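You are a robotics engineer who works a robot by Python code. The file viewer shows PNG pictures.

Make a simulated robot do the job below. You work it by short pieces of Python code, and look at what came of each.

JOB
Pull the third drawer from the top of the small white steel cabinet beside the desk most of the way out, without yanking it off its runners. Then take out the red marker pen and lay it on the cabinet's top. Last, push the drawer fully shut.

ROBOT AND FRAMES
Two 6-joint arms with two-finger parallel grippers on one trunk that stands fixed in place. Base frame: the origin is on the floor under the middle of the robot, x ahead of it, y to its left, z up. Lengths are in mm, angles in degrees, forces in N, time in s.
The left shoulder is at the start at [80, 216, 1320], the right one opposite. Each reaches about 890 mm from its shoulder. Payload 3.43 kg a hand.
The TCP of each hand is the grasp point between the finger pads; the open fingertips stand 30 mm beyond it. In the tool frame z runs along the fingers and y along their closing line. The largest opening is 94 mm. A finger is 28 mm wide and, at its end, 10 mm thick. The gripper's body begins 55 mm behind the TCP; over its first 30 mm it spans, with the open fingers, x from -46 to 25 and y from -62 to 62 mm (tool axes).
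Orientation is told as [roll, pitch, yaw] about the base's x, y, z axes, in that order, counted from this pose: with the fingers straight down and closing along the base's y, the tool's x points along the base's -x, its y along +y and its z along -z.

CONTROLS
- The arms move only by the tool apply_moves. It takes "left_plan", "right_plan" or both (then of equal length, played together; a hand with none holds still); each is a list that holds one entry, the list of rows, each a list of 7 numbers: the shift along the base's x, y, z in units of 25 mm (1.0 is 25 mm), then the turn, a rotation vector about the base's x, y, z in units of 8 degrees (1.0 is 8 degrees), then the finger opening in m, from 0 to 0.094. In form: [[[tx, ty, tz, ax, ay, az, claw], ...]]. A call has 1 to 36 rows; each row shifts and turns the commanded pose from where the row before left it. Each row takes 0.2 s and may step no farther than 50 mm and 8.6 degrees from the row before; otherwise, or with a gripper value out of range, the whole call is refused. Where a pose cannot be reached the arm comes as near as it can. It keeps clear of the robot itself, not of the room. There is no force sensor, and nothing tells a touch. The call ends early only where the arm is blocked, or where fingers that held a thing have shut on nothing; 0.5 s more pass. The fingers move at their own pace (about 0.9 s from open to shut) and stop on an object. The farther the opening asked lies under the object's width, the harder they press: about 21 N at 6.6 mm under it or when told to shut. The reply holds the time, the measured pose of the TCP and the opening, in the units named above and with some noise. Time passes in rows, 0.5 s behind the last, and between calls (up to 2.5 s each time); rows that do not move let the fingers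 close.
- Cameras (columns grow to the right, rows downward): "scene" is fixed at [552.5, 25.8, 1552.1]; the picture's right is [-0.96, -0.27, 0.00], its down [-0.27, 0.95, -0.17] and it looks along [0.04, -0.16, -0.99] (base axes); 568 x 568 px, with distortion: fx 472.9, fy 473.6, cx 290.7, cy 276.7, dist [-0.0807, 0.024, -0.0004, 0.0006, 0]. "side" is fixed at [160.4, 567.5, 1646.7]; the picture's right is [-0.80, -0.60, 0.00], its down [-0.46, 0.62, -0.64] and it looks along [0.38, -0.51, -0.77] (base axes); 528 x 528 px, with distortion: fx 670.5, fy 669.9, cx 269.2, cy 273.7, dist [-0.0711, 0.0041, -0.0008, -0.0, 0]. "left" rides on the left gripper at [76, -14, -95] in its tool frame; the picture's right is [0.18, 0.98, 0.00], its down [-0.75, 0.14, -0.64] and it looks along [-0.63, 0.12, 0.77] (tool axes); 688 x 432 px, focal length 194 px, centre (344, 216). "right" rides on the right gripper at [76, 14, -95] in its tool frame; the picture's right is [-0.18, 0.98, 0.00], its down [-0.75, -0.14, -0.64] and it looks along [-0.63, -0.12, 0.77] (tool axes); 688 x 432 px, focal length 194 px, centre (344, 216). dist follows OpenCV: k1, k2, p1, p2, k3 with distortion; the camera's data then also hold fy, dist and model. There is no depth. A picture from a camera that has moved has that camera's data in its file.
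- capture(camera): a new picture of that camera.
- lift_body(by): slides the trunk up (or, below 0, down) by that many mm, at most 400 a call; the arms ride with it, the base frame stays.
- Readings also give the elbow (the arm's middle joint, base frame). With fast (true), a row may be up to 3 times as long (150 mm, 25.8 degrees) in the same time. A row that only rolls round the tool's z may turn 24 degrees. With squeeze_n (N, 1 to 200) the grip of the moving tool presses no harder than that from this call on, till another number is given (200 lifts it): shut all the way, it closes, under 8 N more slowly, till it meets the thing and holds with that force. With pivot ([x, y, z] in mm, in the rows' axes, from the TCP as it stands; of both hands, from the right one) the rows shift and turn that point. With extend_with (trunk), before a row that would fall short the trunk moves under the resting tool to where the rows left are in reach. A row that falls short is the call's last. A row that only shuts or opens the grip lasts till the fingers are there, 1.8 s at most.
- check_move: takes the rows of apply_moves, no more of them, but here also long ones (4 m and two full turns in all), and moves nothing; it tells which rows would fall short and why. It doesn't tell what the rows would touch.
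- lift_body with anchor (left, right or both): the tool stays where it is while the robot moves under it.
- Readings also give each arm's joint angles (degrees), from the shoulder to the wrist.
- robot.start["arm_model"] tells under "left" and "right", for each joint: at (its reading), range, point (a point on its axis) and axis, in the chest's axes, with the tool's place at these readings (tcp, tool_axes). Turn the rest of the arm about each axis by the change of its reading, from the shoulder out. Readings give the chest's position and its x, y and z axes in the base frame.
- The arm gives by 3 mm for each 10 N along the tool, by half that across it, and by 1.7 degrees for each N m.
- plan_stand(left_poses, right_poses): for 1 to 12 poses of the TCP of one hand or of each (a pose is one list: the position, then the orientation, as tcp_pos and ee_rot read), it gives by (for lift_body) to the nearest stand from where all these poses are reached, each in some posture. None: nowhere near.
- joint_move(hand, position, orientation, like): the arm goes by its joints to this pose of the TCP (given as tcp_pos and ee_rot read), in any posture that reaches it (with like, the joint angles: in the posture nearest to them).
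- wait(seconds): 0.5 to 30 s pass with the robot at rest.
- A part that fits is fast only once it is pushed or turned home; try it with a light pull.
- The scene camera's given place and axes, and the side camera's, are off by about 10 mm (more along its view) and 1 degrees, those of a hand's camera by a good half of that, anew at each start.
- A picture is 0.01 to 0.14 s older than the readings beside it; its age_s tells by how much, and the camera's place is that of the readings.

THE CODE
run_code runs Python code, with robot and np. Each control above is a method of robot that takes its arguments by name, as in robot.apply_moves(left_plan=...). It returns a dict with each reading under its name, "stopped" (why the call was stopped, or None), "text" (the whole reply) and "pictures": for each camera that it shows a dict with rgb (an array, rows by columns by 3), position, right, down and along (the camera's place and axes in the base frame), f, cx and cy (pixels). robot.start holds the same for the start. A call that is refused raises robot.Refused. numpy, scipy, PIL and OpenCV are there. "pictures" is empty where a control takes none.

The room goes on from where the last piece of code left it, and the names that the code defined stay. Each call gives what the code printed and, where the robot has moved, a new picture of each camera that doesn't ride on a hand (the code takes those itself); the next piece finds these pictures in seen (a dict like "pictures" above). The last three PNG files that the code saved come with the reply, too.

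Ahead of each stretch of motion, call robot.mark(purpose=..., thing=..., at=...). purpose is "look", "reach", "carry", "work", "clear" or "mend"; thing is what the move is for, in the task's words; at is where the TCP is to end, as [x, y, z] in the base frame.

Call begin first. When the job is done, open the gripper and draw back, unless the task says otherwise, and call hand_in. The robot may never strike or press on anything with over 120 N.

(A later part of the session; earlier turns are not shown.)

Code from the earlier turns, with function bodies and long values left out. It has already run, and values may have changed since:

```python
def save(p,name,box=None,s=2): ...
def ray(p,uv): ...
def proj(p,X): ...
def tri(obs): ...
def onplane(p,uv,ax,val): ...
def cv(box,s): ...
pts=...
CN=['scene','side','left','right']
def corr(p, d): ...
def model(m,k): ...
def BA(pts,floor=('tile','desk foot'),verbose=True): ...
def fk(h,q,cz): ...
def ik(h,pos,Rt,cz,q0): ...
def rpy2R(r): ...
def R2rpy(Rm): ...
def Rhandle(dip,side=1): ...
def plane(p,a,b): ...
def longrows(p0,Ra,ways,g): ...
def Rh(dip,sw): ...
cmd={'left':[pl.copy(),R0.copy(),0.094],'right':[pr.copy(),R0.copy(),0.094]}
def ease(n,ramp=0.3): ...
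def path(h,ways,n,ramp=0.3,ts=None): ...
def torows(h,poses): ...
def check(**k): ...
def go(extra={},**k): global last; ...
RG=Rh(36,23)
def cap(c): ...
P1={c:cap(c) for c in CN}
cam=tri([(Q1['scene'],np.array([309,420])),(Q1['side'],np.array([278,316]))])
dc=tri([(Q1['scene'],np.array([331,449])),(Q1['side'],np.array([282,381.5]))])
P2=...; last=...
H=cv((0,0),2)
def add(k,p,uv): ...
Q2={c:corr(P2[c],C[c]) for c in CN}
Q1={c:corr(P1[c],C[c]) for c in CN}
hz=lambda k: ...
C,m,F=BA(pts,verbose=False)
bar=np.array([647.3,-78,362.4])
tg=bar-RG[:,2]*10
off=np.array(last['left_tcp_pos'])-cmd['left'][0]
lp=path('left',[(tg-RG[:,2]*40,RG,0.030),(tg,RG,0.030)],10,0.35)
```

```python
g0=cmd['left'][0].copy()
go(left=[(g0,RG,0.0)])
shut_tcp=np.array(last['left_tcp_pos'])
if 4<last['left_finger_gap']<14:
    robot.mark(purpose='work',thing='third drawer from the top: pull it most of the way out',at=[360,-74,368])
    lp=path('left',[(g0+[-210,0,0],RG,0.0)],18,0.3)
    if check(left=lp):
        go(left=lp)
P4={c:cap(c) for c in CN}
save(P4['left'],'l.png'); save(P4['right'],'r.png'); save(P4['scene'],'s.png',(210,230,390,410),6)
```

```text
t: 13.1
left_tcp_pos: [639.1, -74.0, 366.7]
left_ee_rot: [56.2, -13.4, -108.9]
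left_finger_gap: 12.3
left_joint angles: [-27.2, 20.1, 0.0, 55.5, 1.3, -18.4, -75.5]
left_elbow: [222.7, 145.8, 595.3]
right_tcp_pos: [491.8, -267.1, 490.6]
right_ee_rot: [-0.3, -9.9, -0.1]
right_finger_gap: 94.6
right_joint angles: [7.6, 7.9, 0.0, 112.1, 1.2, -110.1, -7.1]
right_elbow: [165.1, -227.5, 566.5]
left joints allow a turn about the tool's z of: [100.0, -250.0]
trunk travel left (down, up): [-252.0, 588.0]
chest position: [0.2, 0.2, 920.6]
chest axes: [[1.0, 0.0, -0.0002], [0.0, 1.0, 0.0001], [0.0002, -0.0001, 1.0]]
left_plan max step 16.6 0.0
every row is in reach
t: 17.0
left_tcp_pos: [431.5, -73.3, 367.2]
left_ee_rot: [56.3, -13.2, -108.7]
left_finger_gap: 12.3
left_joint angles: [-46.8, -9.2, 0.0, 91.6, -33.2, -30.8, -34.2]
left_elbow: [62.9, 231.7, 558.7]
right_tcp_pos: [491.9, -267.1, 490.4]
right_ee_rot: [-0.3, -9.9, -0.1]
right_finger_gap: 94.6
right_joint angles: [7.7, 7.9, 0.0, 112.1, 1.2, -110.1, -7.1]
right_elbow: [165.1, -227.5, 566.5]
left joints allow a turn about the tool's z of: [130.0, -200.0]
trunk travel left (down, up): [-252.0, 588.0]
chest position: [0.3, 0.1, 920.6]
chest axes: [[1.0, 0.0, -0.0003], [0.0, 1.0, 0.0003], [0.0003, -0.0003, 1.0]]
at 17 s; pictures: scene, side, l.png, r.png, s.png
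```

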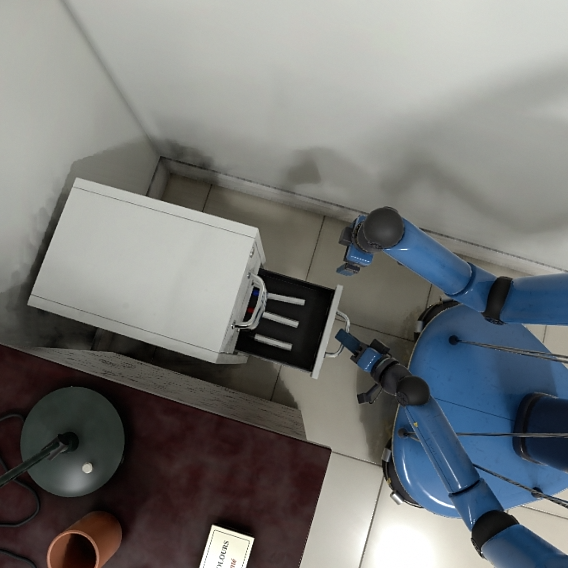

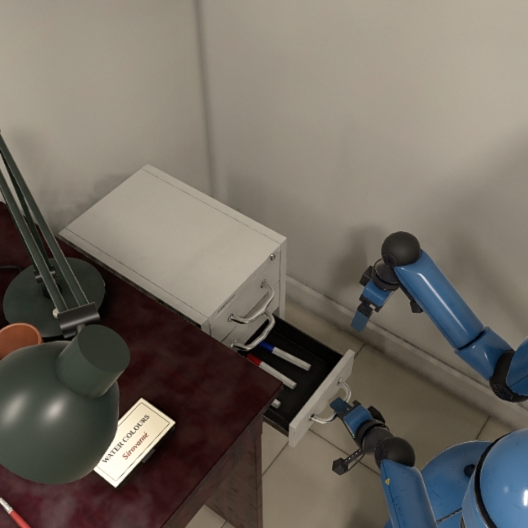

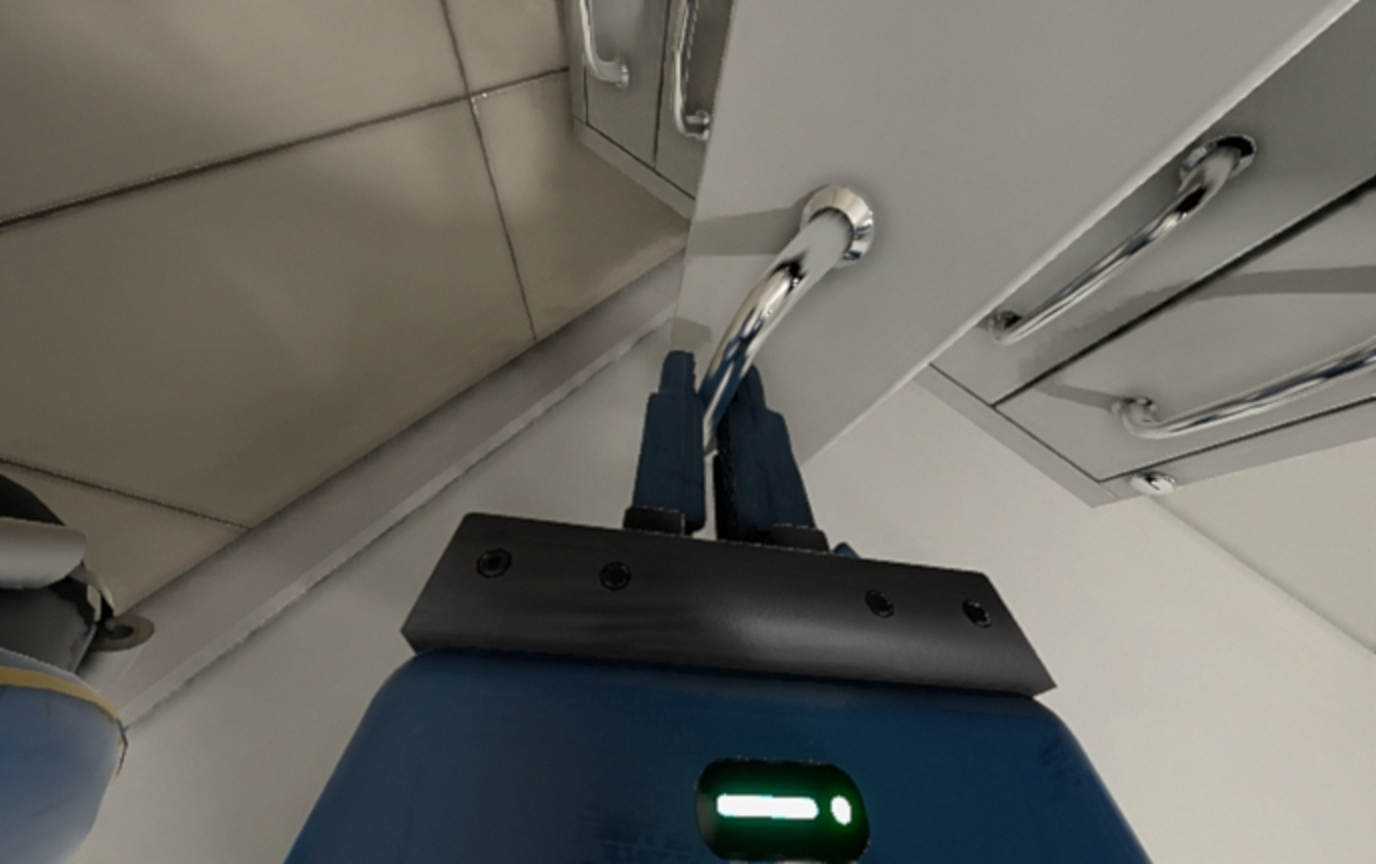

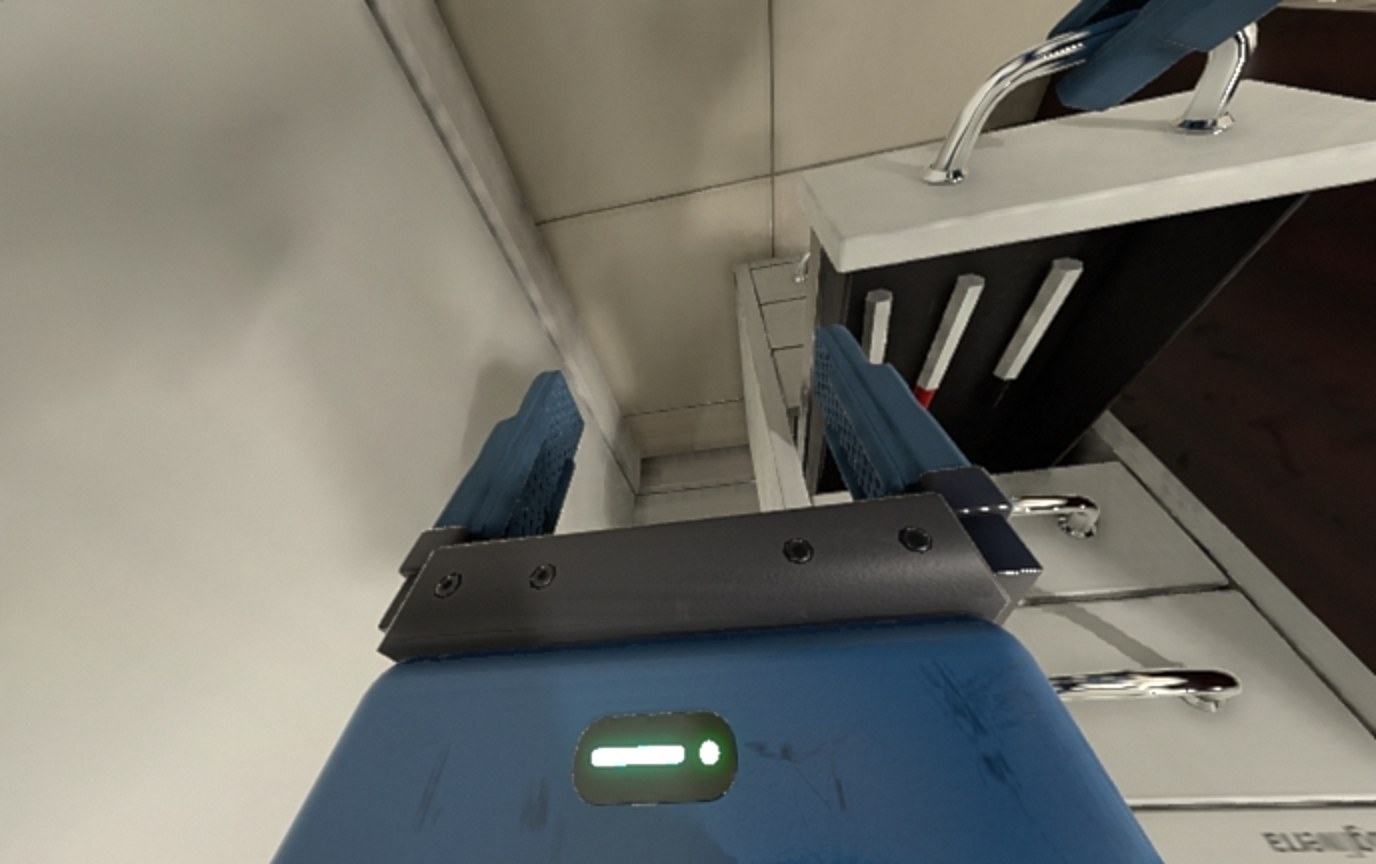

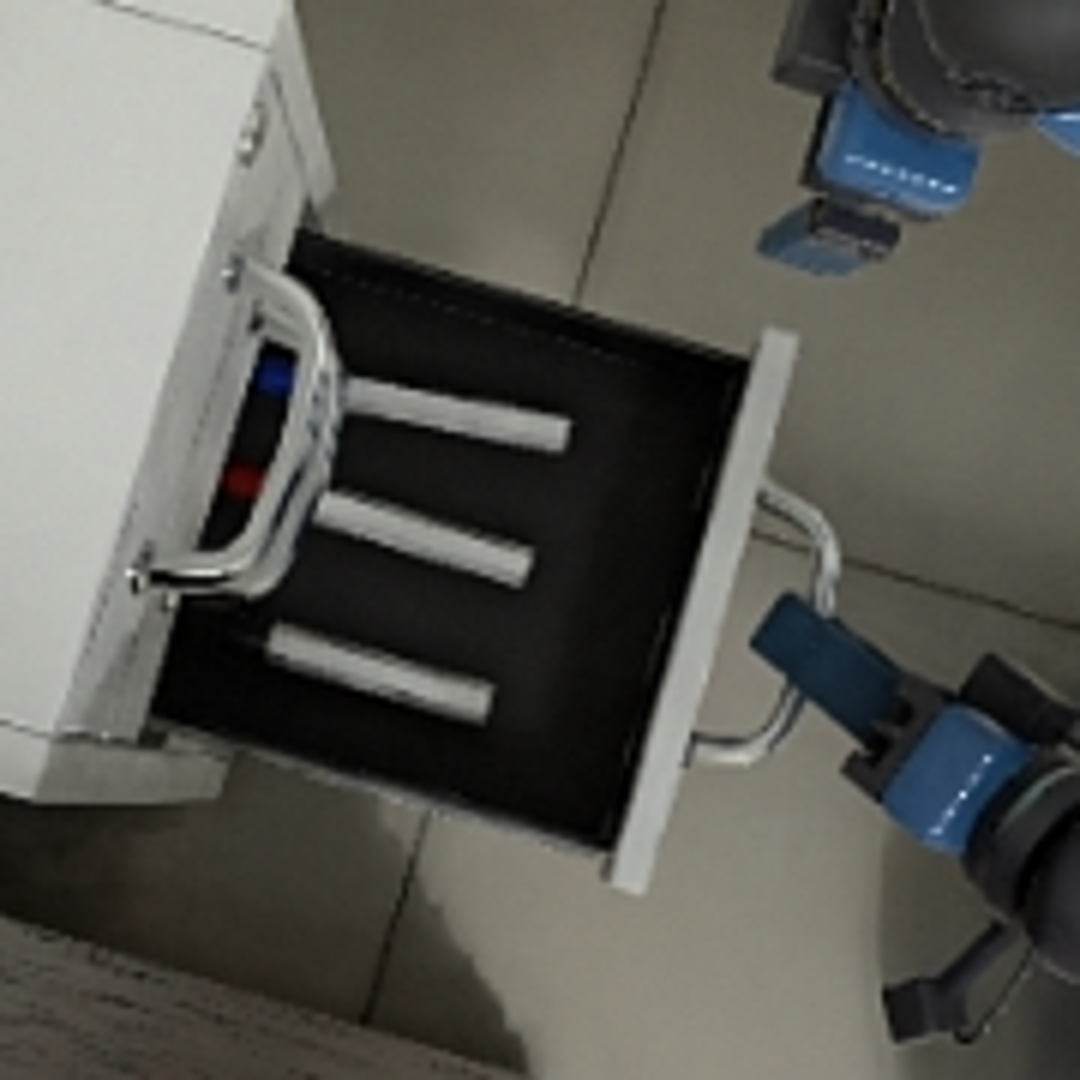

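```python
def avg(c,n=8):
    ps=[cap(c) for _ in range(n)]; p=dict(ps[0]); p['rgb']=np.mean([q['rgb'].astype(float) for q in ps],0); p['position']=np.mean([q['position'] for q in ps],0); return p
def gam(p,g=0.5,k=1):
    q=dict(p); q['rgb']=np.clip(255*(k*p['rgb']/255.)**g,0,255); return q
A={c:avg(c) for c in ('right','side','scene')}
save(gam(A['right'],.6,4),'r.png',(380,110,620,280),6); save(gam(A['side'],.6,2),'d.png',(230,300,380,450),7); save(gam(A['scene'],.6,3),'s.png',(220,250,360,390),7)
Q4={c:corr(A[c],C[c]) for c in A}
for x in (700,750,800,850): print(x,[((proj(Q4['right'],[x,y,325])+.5-[380,110])*6) for y in (-78,20)])
```

```text
700 [array([463.8, 576.3]), array([798.2, 532.1])]
750 [array([426.1, 672.7]), array([727.7, 635.5])]
800 [array([394.8, 752.8]), array([669.4, 720.9])]
850 [array([368.4, 820.5]), array([620.4, 792.7])]
at 17 s; pictures: r.png, d.png, s.png
```

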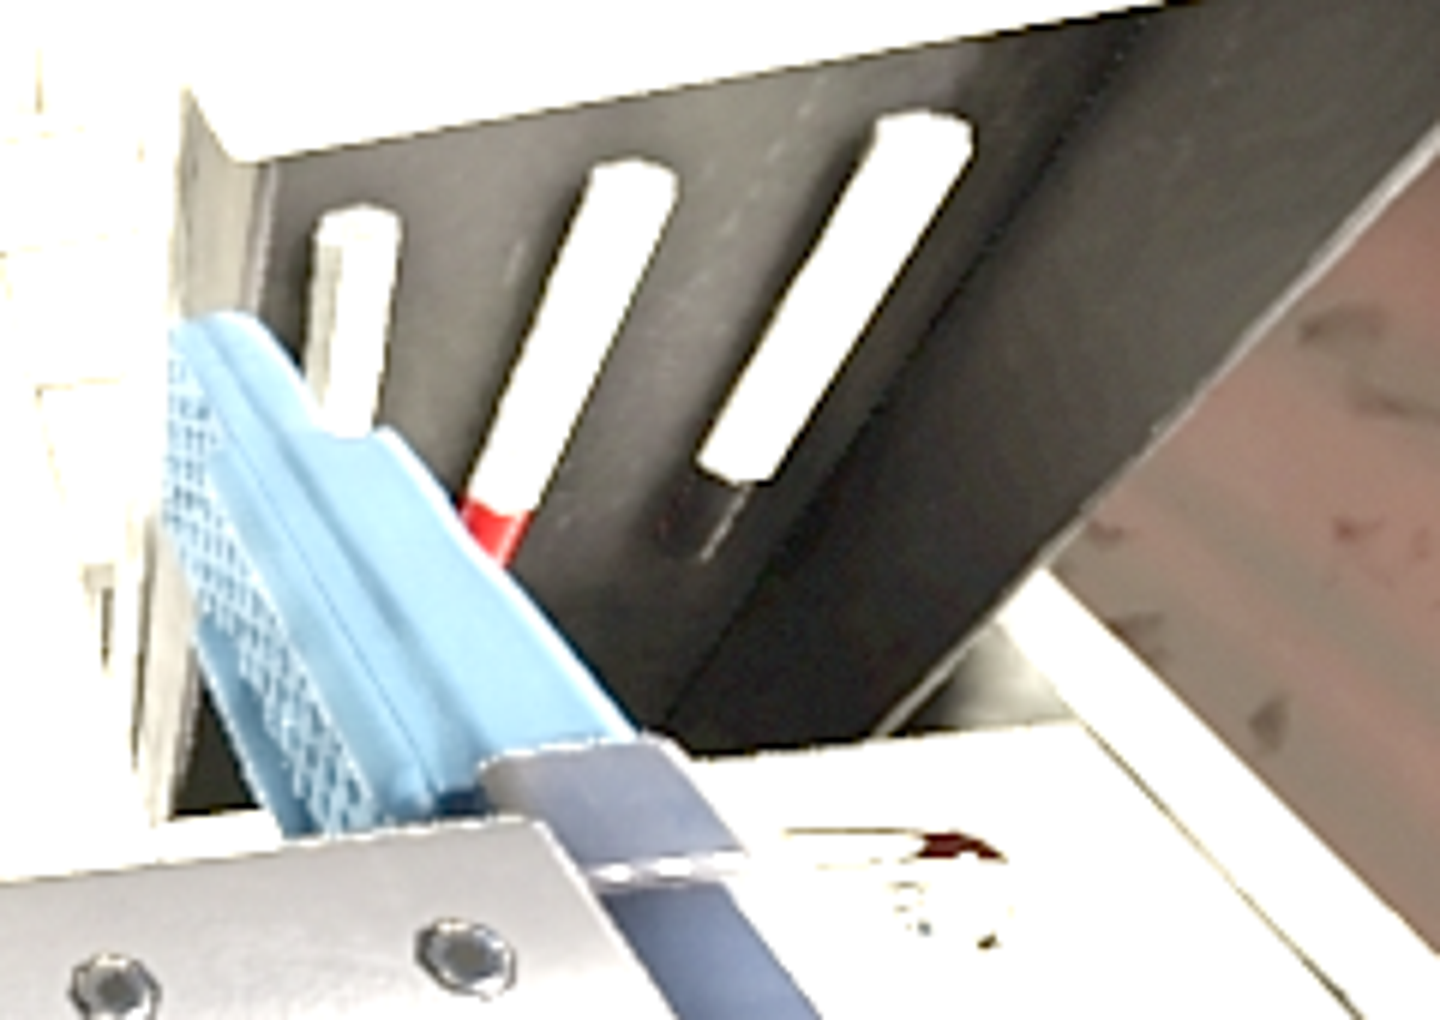

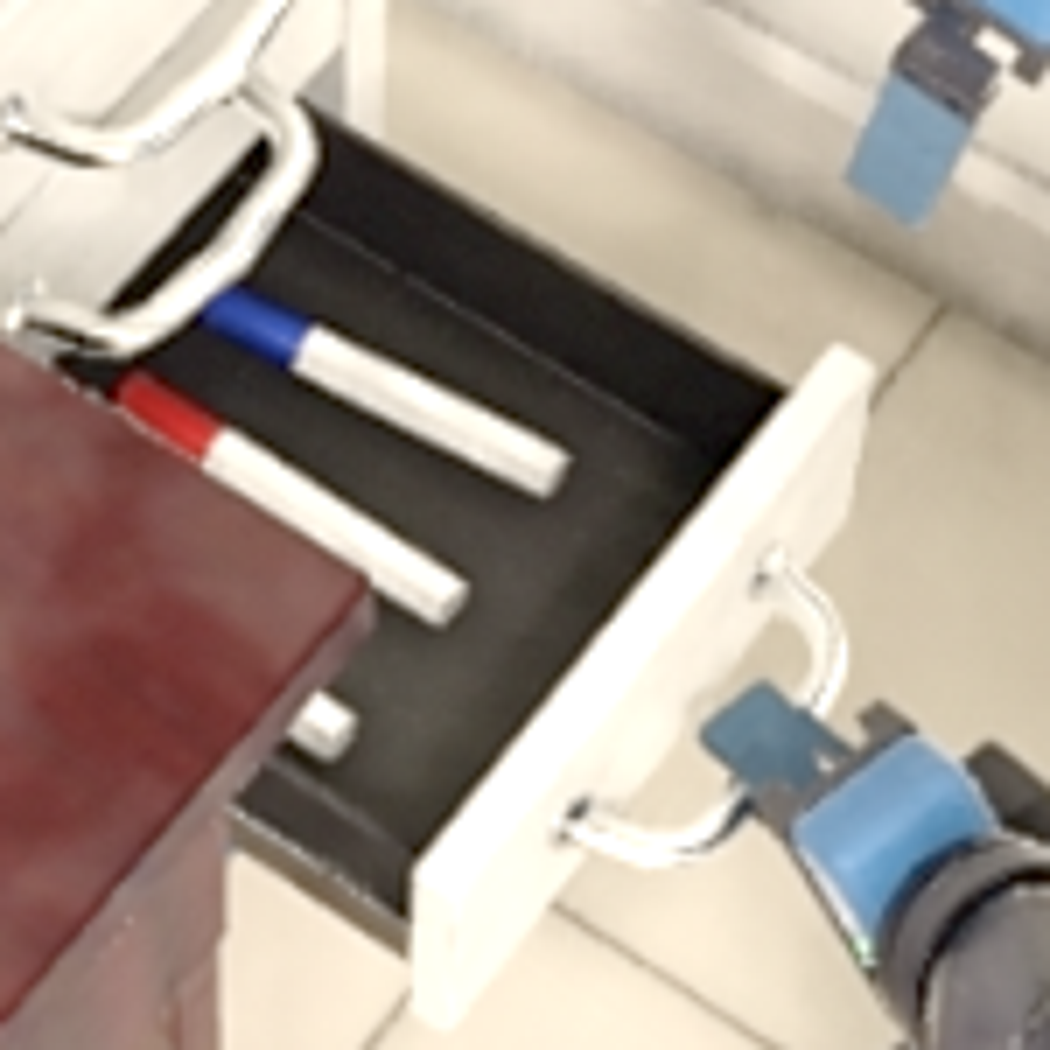

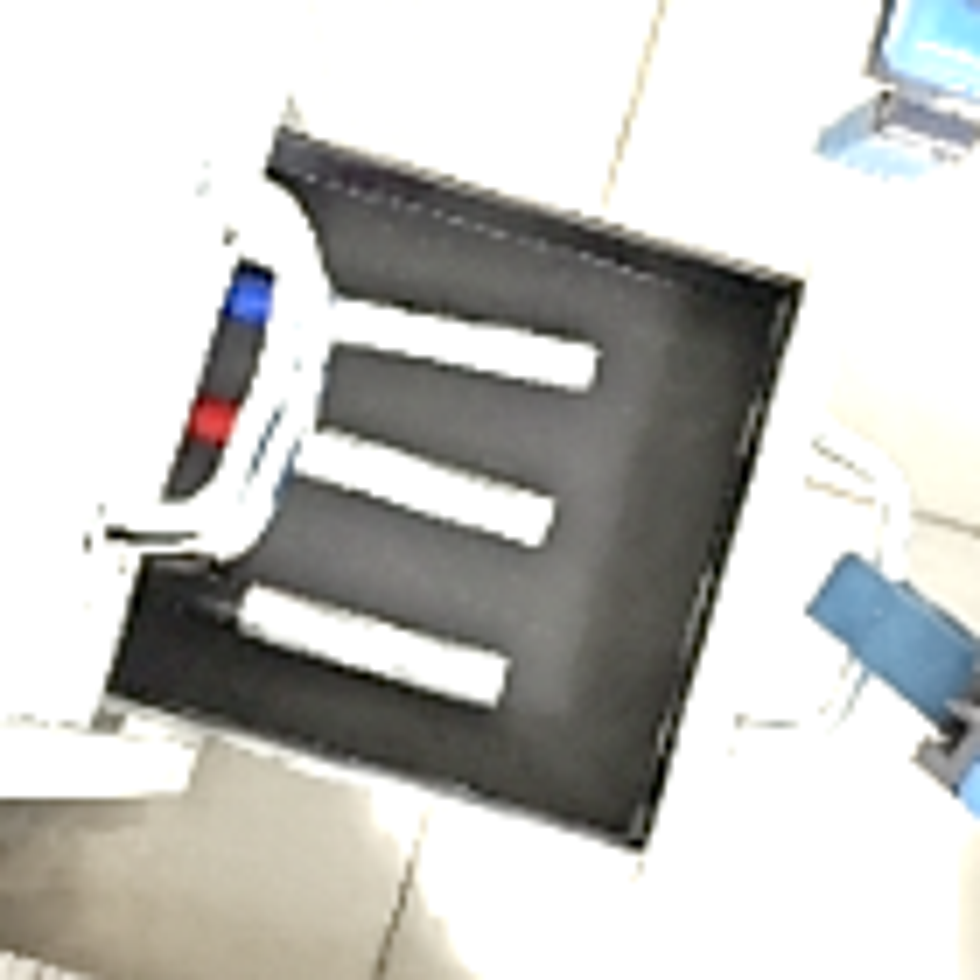

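```python
lp=path('left',[(g0+[-264,0,0],RG,0.0)],9,0.35)
if check(left=lp):
    go(left=lp)
print('lag',np.array(last['left_tcp_pos'])-cmd['left'][0],'out',shut_tcp[0]-last['left_tcp_pos'][0])
A={c:avg(c) for c in ('right','side','scene')}
save(gam(A['right'],.6,5),'r.png',(380,60,640,280),5)
Q4={c:corr(A[c],C[c]) for c in A}
for x in (700,750,800,850): print(x,[((proj(Q4['right'],[x,y,325])+.5-[380,60])*5) for y in (-78,20)])
```

```text
left_plan max step 9.2 0.0
every row is in reach
t: 19.0
left_tcp_pos: [376.3, -74.4, 368.3]
left_ee_rot: [56.3, -13.2, -108.7]
left_finger_gap: 12.3
left_joint angles: [-55.9, -14.4, 0.0, 96.2, -43.4, -36.0, -20.5]
left_elbow: [48.1, 258.3, 563.6]
right_tcp_pos: [491.8, -267.0, 490.6]
right_ee_rot: [-0.3, -9.9, -0.1]
right_finger_gap: 94.6
right_joint angles: [7.7, 7.9, 0.0, 112.1, 1.2, -110.1, -7.1]
right_elbow: [165.1, -227.5, 566.5]
left joints allow a turn about the tool's z of: [150.0, -190.0]
trunk travel left (down, up): [-252.0, 588.0]
chest position: [0.2, 0.3, 920.6]
chest axes: [[1.0, 0.0001, -0.0002], [-0.0001, 1.0, 0.0], [0.0002, 0.0, 1.0]]
lag [ 0.4 -0.3  0.5] out 262.8
700 [array([386., 730.]), array([664.7, 693.2])]
750 [array([354.7, 810.4]), array([606. , 779.4])]
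800 [array([328.7, 877.1]), array([557.5, 850.6])]
850 [array([306.7, 933.5]), array([516.7, 910.4])]
at 19 s; pictures: scene, side, r.png
```

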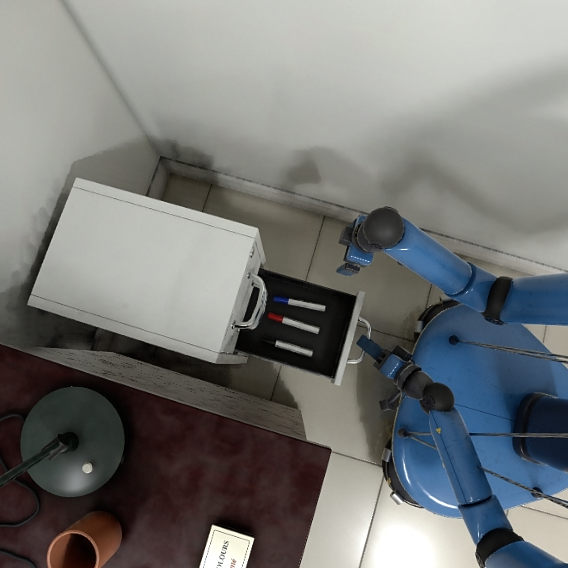

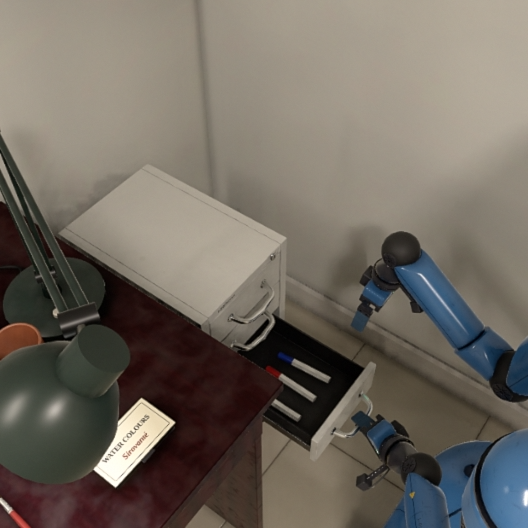

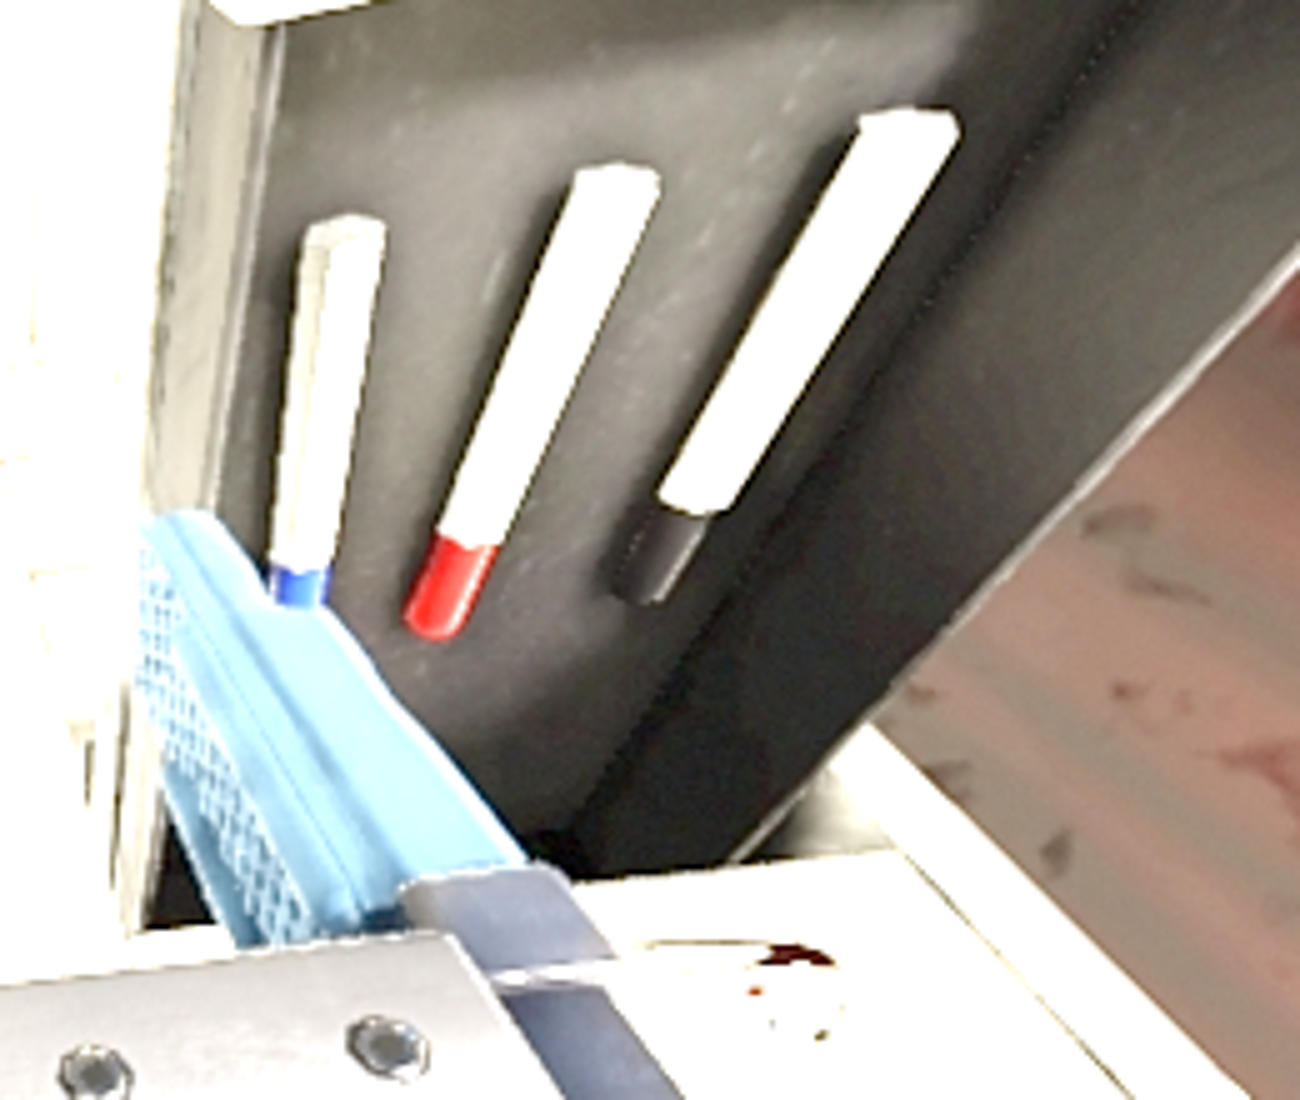

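```python
lp=path('left',[(g0+[-279,0,0],RG,0.0)],4,0.35)
if check(left=lp):
    go(left=lp)
print('lag',np.array(last['left_tcp_pos'])-cmd['left'][0],'out',shut_tcp[0]-last['left_tcp_pos'][0])
A={c:avg(c) for c in ('right','side','scene')}
Q4={c:corr(A[c],C[c]) for c in A}
save(gam(A['right'],.7,1.3),'r.png',(420,60,590,200),8); save(gam(A['side'],.7,1),'d.png',(255,340,345,430),10); save(gam(A['scene'],.7,1),'s.png',(260,285,345,370),11)
```

```text
left_plan max step 5.5 0.0
every row is in reach
t: 20.1
left_tcp_pos: [362.2, -73.8, 367.8]
left_ee_rot: [56.3, -13.2, -108.7]
left_finger_gap: 12.3
left_joint angles: [-58.7, -15.6, 0.0, 97.2, -45.7, -37.7, -17.1]
left_elbow: [50.3, 271.1, 561.3]
right_tcp_pos: [491.8, -267.2, 490.6]
right_ee_rot: [-0.3, -9.9, -0.1]
right_finger_gap: 94.6
right_joint angles: [7.7, 7.9, 0.0, 112.1, 1.2, -110.1, -7.2]
right_elbow: [165.1, -227.5, 566.5]
left joints allow a turn about the tool's z of: [150.0, -190.0]
trunk travel left (down, up): [-252.0, 588.0]
chest position: [0.2, 0.2, 920.6]
chest axes: [[1.0, 0.0, -0.0002], [0.0, 1.0, 0.0001], [0.0002, -0.0001, 1.0]]
lag [ 1.3  0.3 -0. ] out 276.90000000000003
at 20 s; pictures: scene, side, r.png, d.png, s.png
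```

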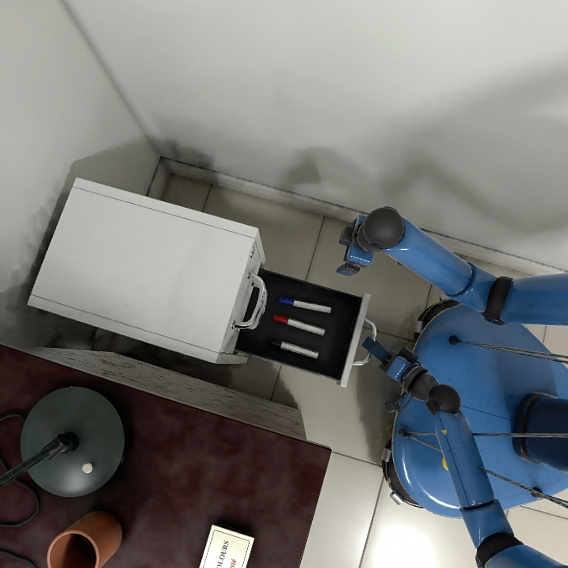

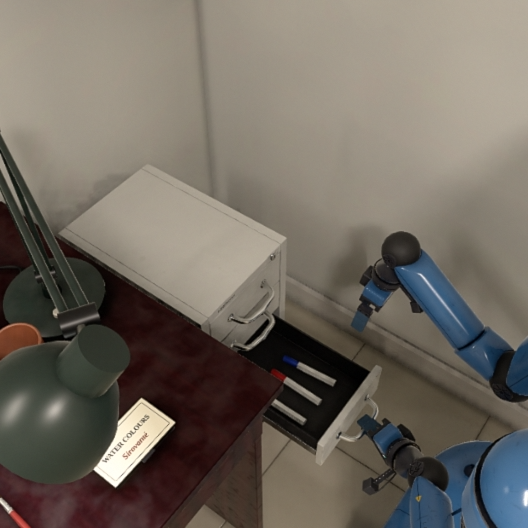

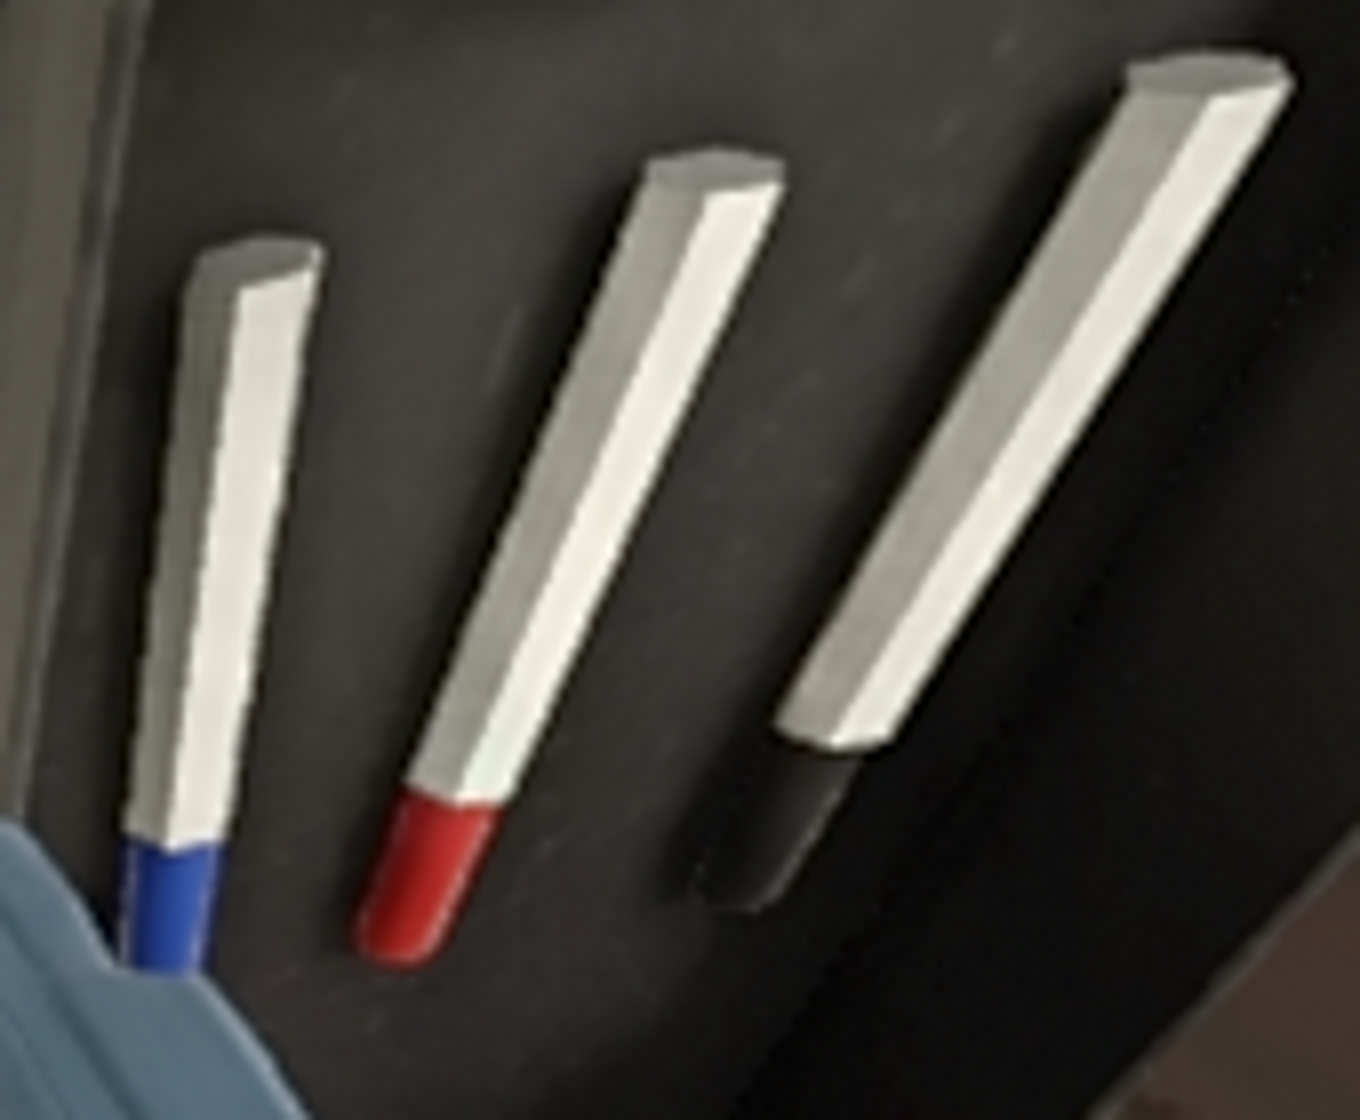

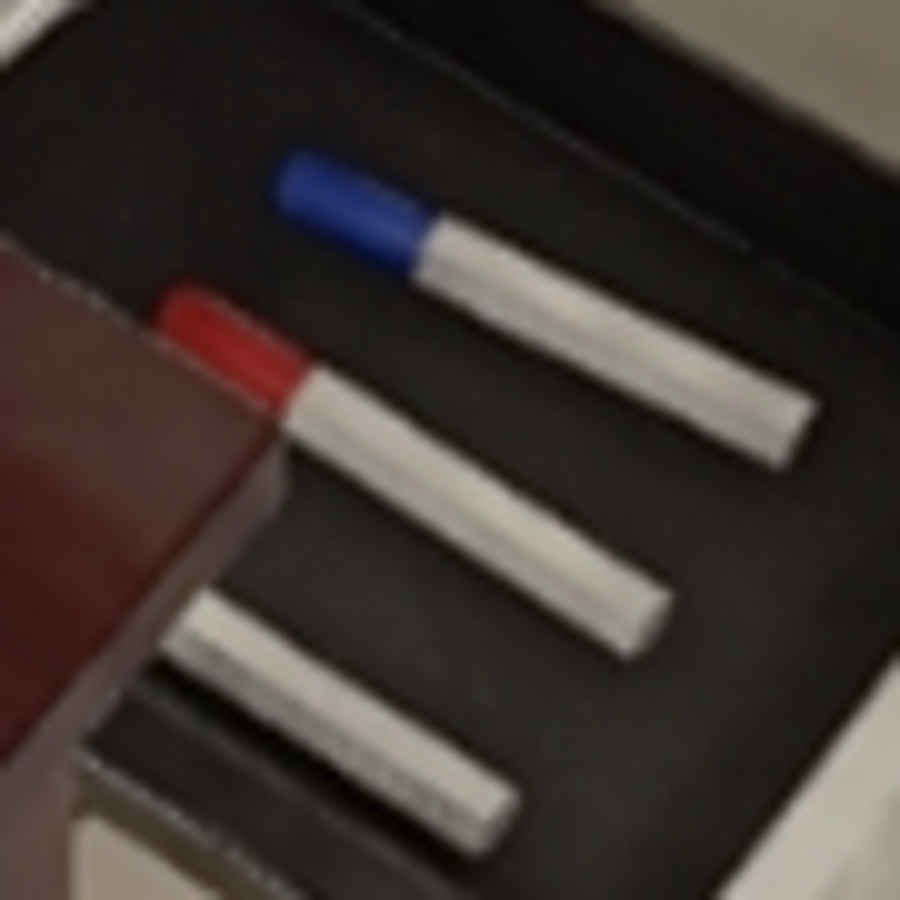

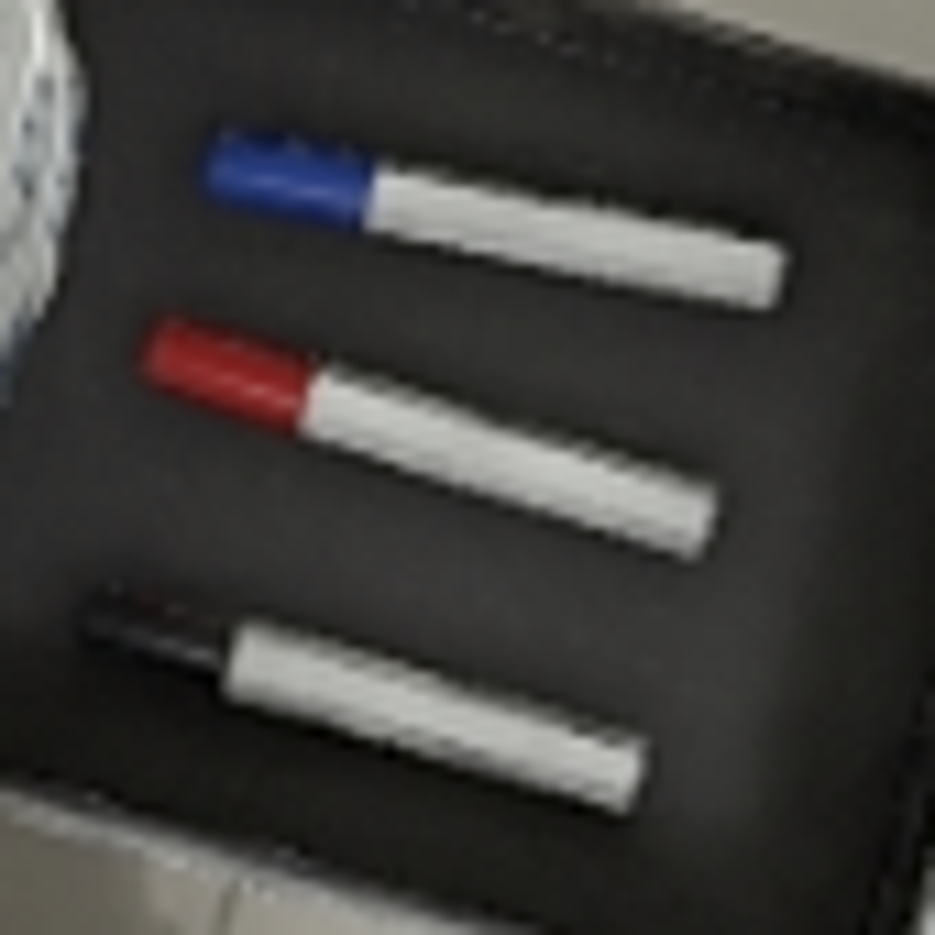

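```python
R3=cv((420,60),8);D3=cv((255,340),10);S3=cv((260,285),11)
mk={'red end':((714,172),(650,627),(708,523)),'red joint':((462,782),(300,398),(308,402)),'red tip':((395,945),(168,305),(148,350)),
'blue end':((255,264),(797,436),(782,277)),'blue joint':((178,828),(428,248),(369,200)),
'black end':((1210,75),(497,827),(640,775)),'black joint':((842,724),(183,619),(230,660))}
MK={}
for k,(a,b,c) in mk.items():
    MK[k],e=tri([(Q4['right'],R3(*a)),(Q4['side'],D3(*b)),(Q4['scene'],S3(*c))]); print(k,MK[k],e)
xe=MK['red end'][0]
print([onplane(Q4['right'],R3(*uv),0,xe).tolist() for uv in [(640,185),(652,160),(722,148),(785,158),(785,182),(706,194)]])
print('floor seam',[onplane(Q4['side'],D3(*uv),2,z)[1] for uv in [(550,132)] for z in (315,320,325,330)],[onplane(Q4['scene'],S3(570,48),2,z)[1] for z in (315,320,325,330)])
for tilt in (0,10,15,20,25):
    for p in ((560,-72,350),(770,-100,650),(790,-120,650)):
        q,e=ik('right',np.array(p),rpy2R([0,-tilt,0]),920,last['right_joint angles']); pp=fk('right',q,920)[2]; print(tilt,p,q,round(e,1),pp[3],pp[5])
```

```text
red end [493.1 -79.  332.8] [[0.6, 0.4], [0.5, 0.5], [-0.4, -0.4]]
red joint [589.1 -80.  332.6] [[0.3, 0.7], [0.4, 0.8], [-0.3, -0.5]]
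red tip [627.3 -81.1 333. ] [[-0.1, 1.1], [0.3, 1.1], [-0.0, -0.4]]
blue end [ 492.6 -138.4  334.4] [[0.9, 0.3], [0.7, 0.6], [-0.5, -0.5]]
blue joint [ 588.8 -129.4  333. ] [[0.5, 0.5], [0.3, 0.8], [-0.2, -0.7]]
black end [492.7 -19.2 332.7] [[0.9, -0.3], [0.5, 0.3], [-0.5, -0.3]]
black joint [584.8 -19.  333.1] [[0.5, -1.8], [-2.4, -1.2], [1.6, -0.2]]
[[493.1, -87.9, 331.0], [493.1, -82.6, 323.6], [493.1, -74.0, 324.2], [493.1, -70.1, 331.5], [493.1, -74.2, 339.0], [493.1, -83.3, 338.0]]
floor seam [np.float64(-183.9), np.float64(-181.1), np.float64(-178.3), np.float64(-175.4)] [np.float64(-178.3), np.float64(-177.5), np.float64(-176.7), np.float64(-175.9)]
0 (560, -72, 350) [-16.8  24.9   0.   62.4   0.  -87.3  16.8] 0.0 [ 258.  -162.9  607. ] [560. -72. 555.]
0 (770, -100, 650) [ -9.6  78.7   0.   12.5   0.  -88.5   9.6] 13.4 [ 437.3 -156.2  885.8] [ 751.2 -103.2  855.7]
0 (790, -120, 650) [ -7.7  78.8   0.   12.5   0.  -86.1   7.7] 25.1 [ 439.1 -167.7  885.9] [ 754.5 -124.8  855.9]
10 (560, -72, 350) [-18.   18.5   0.   71.6  -3.1 -80.6  18.3] 0.0 [ 222.3 -170.2  588.2] [524.4 -72.  551.9]
10 (770, -100, 650) [-10.1  66.9   0.   37.   -1.7 -94.    9.8] 0.0 [ 422.1 -155.6  811.8] [ 734.4 -100.   851.9]
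10 (790, -120, 650) [ -8.2  78.4   0.   12.5  -1.4 -80.9   8.3] 0.7 [ 438.5 -165.2  883.8] [ 753.5 -120.2  851.9]
15 (560, -72, 350) [-18.7  15.6   0.   75.1  -4.9 -76.5  19.3] 0.0 [ 205.7 -174.   581.1] [507. -72. 548.]
15 (770, -100, 650) [-10.4  61.3   0.   47.8  -2.7 -94.4   9.8] 0.0 [ 409.9 -156.2  778.7] [ 717. -100.  848.]
15 (790, -120, 650) [ -8.4  66.4   0.   37.2  -2.2 -88.8   8.1] 0.0 [ 423.  -166.1  809.1] [ 737. -120.  848.]
20 (560, -72, 350) [-19.4  12.9   0.   77.9  -6.9 -72.   20.5] 0.0 [ 189.9 -177.8  575.1] [489.9 -72.  542.7]
20 (770, -100, 650) [-10.7  57.    0.   55.8  -3.6 -93.1   9.8] 0.0 [ 398.1 -156.7  753.6] [ 699.9 -100.   842.7]
20 (790, -120, 650) [ -8.6  60.9   0.   47.7  -2.9 -88.8   8.1] 0.0 [ 410.6 -166.7  776.3] [ 719.9 -120.   842.7]
25 (560, -72, 350) [-20.2  10.3   0.   80.1  -9.1 -67.1  22. ] 0.0 [ 175.  -181.6  570.3] [473.4 -72.  535.8]
25 (770, -100, 650) [-10.9  53.2   0.   62.3  -4.6 -90.9   9.9] 0.0 [ 386.3 -157.4  732.5] [ 683.4 -100.   835.8]
25 (790, -120, 650) [ -8.8  56.5   0.   55.4  -3.7 -87.2   8.2] 0.0 [ 398.7 -167.2  751.3] [ 703.4 -120.   835.8]
at 20 s; pictures: none, as the robot has not moved
```

```python
RM=rpy2R([0,-12,-0.8])
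cmd['right'][0]=np.array([491.8,-267.1,490.6])
gm=np.array([549.,-79.6,358.])
rp=path('right',[((524,-112,468),rpy2R([0,-11.5,-0.6]),0.048),((543,-79.6,398),RM,0.042)],14,0.3)
print(robot.check_move(right_plan=longrows(cmd['right'][0],cmd['right'][1],[((524,-112,468),RM),(gm,RM),((530,-85,500),RM),((540,-90,690),RM),((772,-105,690),RM),((772,-105,655),RM)],0.04))['text'])
if check(right=rp):
    robot.mark(purpose='reach',thing='red marker pen',at=gm.tolist())
    go(right=rp)
    A5={c:avg(c,4) for c in ('right','side')}
    save(gam(A5['right'],.7,1.2),'r.png'); save(gam(A5['side'],.7,1),'d.png',(240,290,390,440),6)
```

```text
right hand would fall short: row 4, 5 (row 4: joint 5 at its end (1 is at the shoulder); short by 141.0 mm and 0.0 degrees; another posture of the arm reaches the last pose; with extend_with the robot looks for a place from which the rows are in reach)
right_plan max step 27.0 0.25
every row is in reach
t: 23.1
left_tcp_pos: [361.7, -73.8, 367.8]
left_ee_rot: [56.2, -13.2, -108.7]
left_finger_gap: 12.3
left_joint angles: [-58.7, -15.7, 0.0, 97.2, -45.6, -37.8, -17.1]
left_elbow: [50.3, 271.1, 561.3]
right_tcp_pos: [541.5, -80.1, 396.5]
right_ee_rot: [-0.2, -11.8, -0.7]
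right_finger_gap: 43.8
right_joint angles: [-18.0, 13.9, 0.0, 86.5, -3.9, -89.2, 18.4]
right_elbow: [198.6, -177.9, 576.4]
right joints allow a turn about the tool's z of: [150.0, -190.0]
trunk travel left (down, up): [-252.0, 588.0]
chest position: [0.1, 0.3, 920.6]
chest axes: [[1.0, 0.0, -0.0001], [0.0, 1.0, 0.0], [0.0001, 0.0, 1.0]]
at 23 s; pictures: scene, side, r.png, d.png
```

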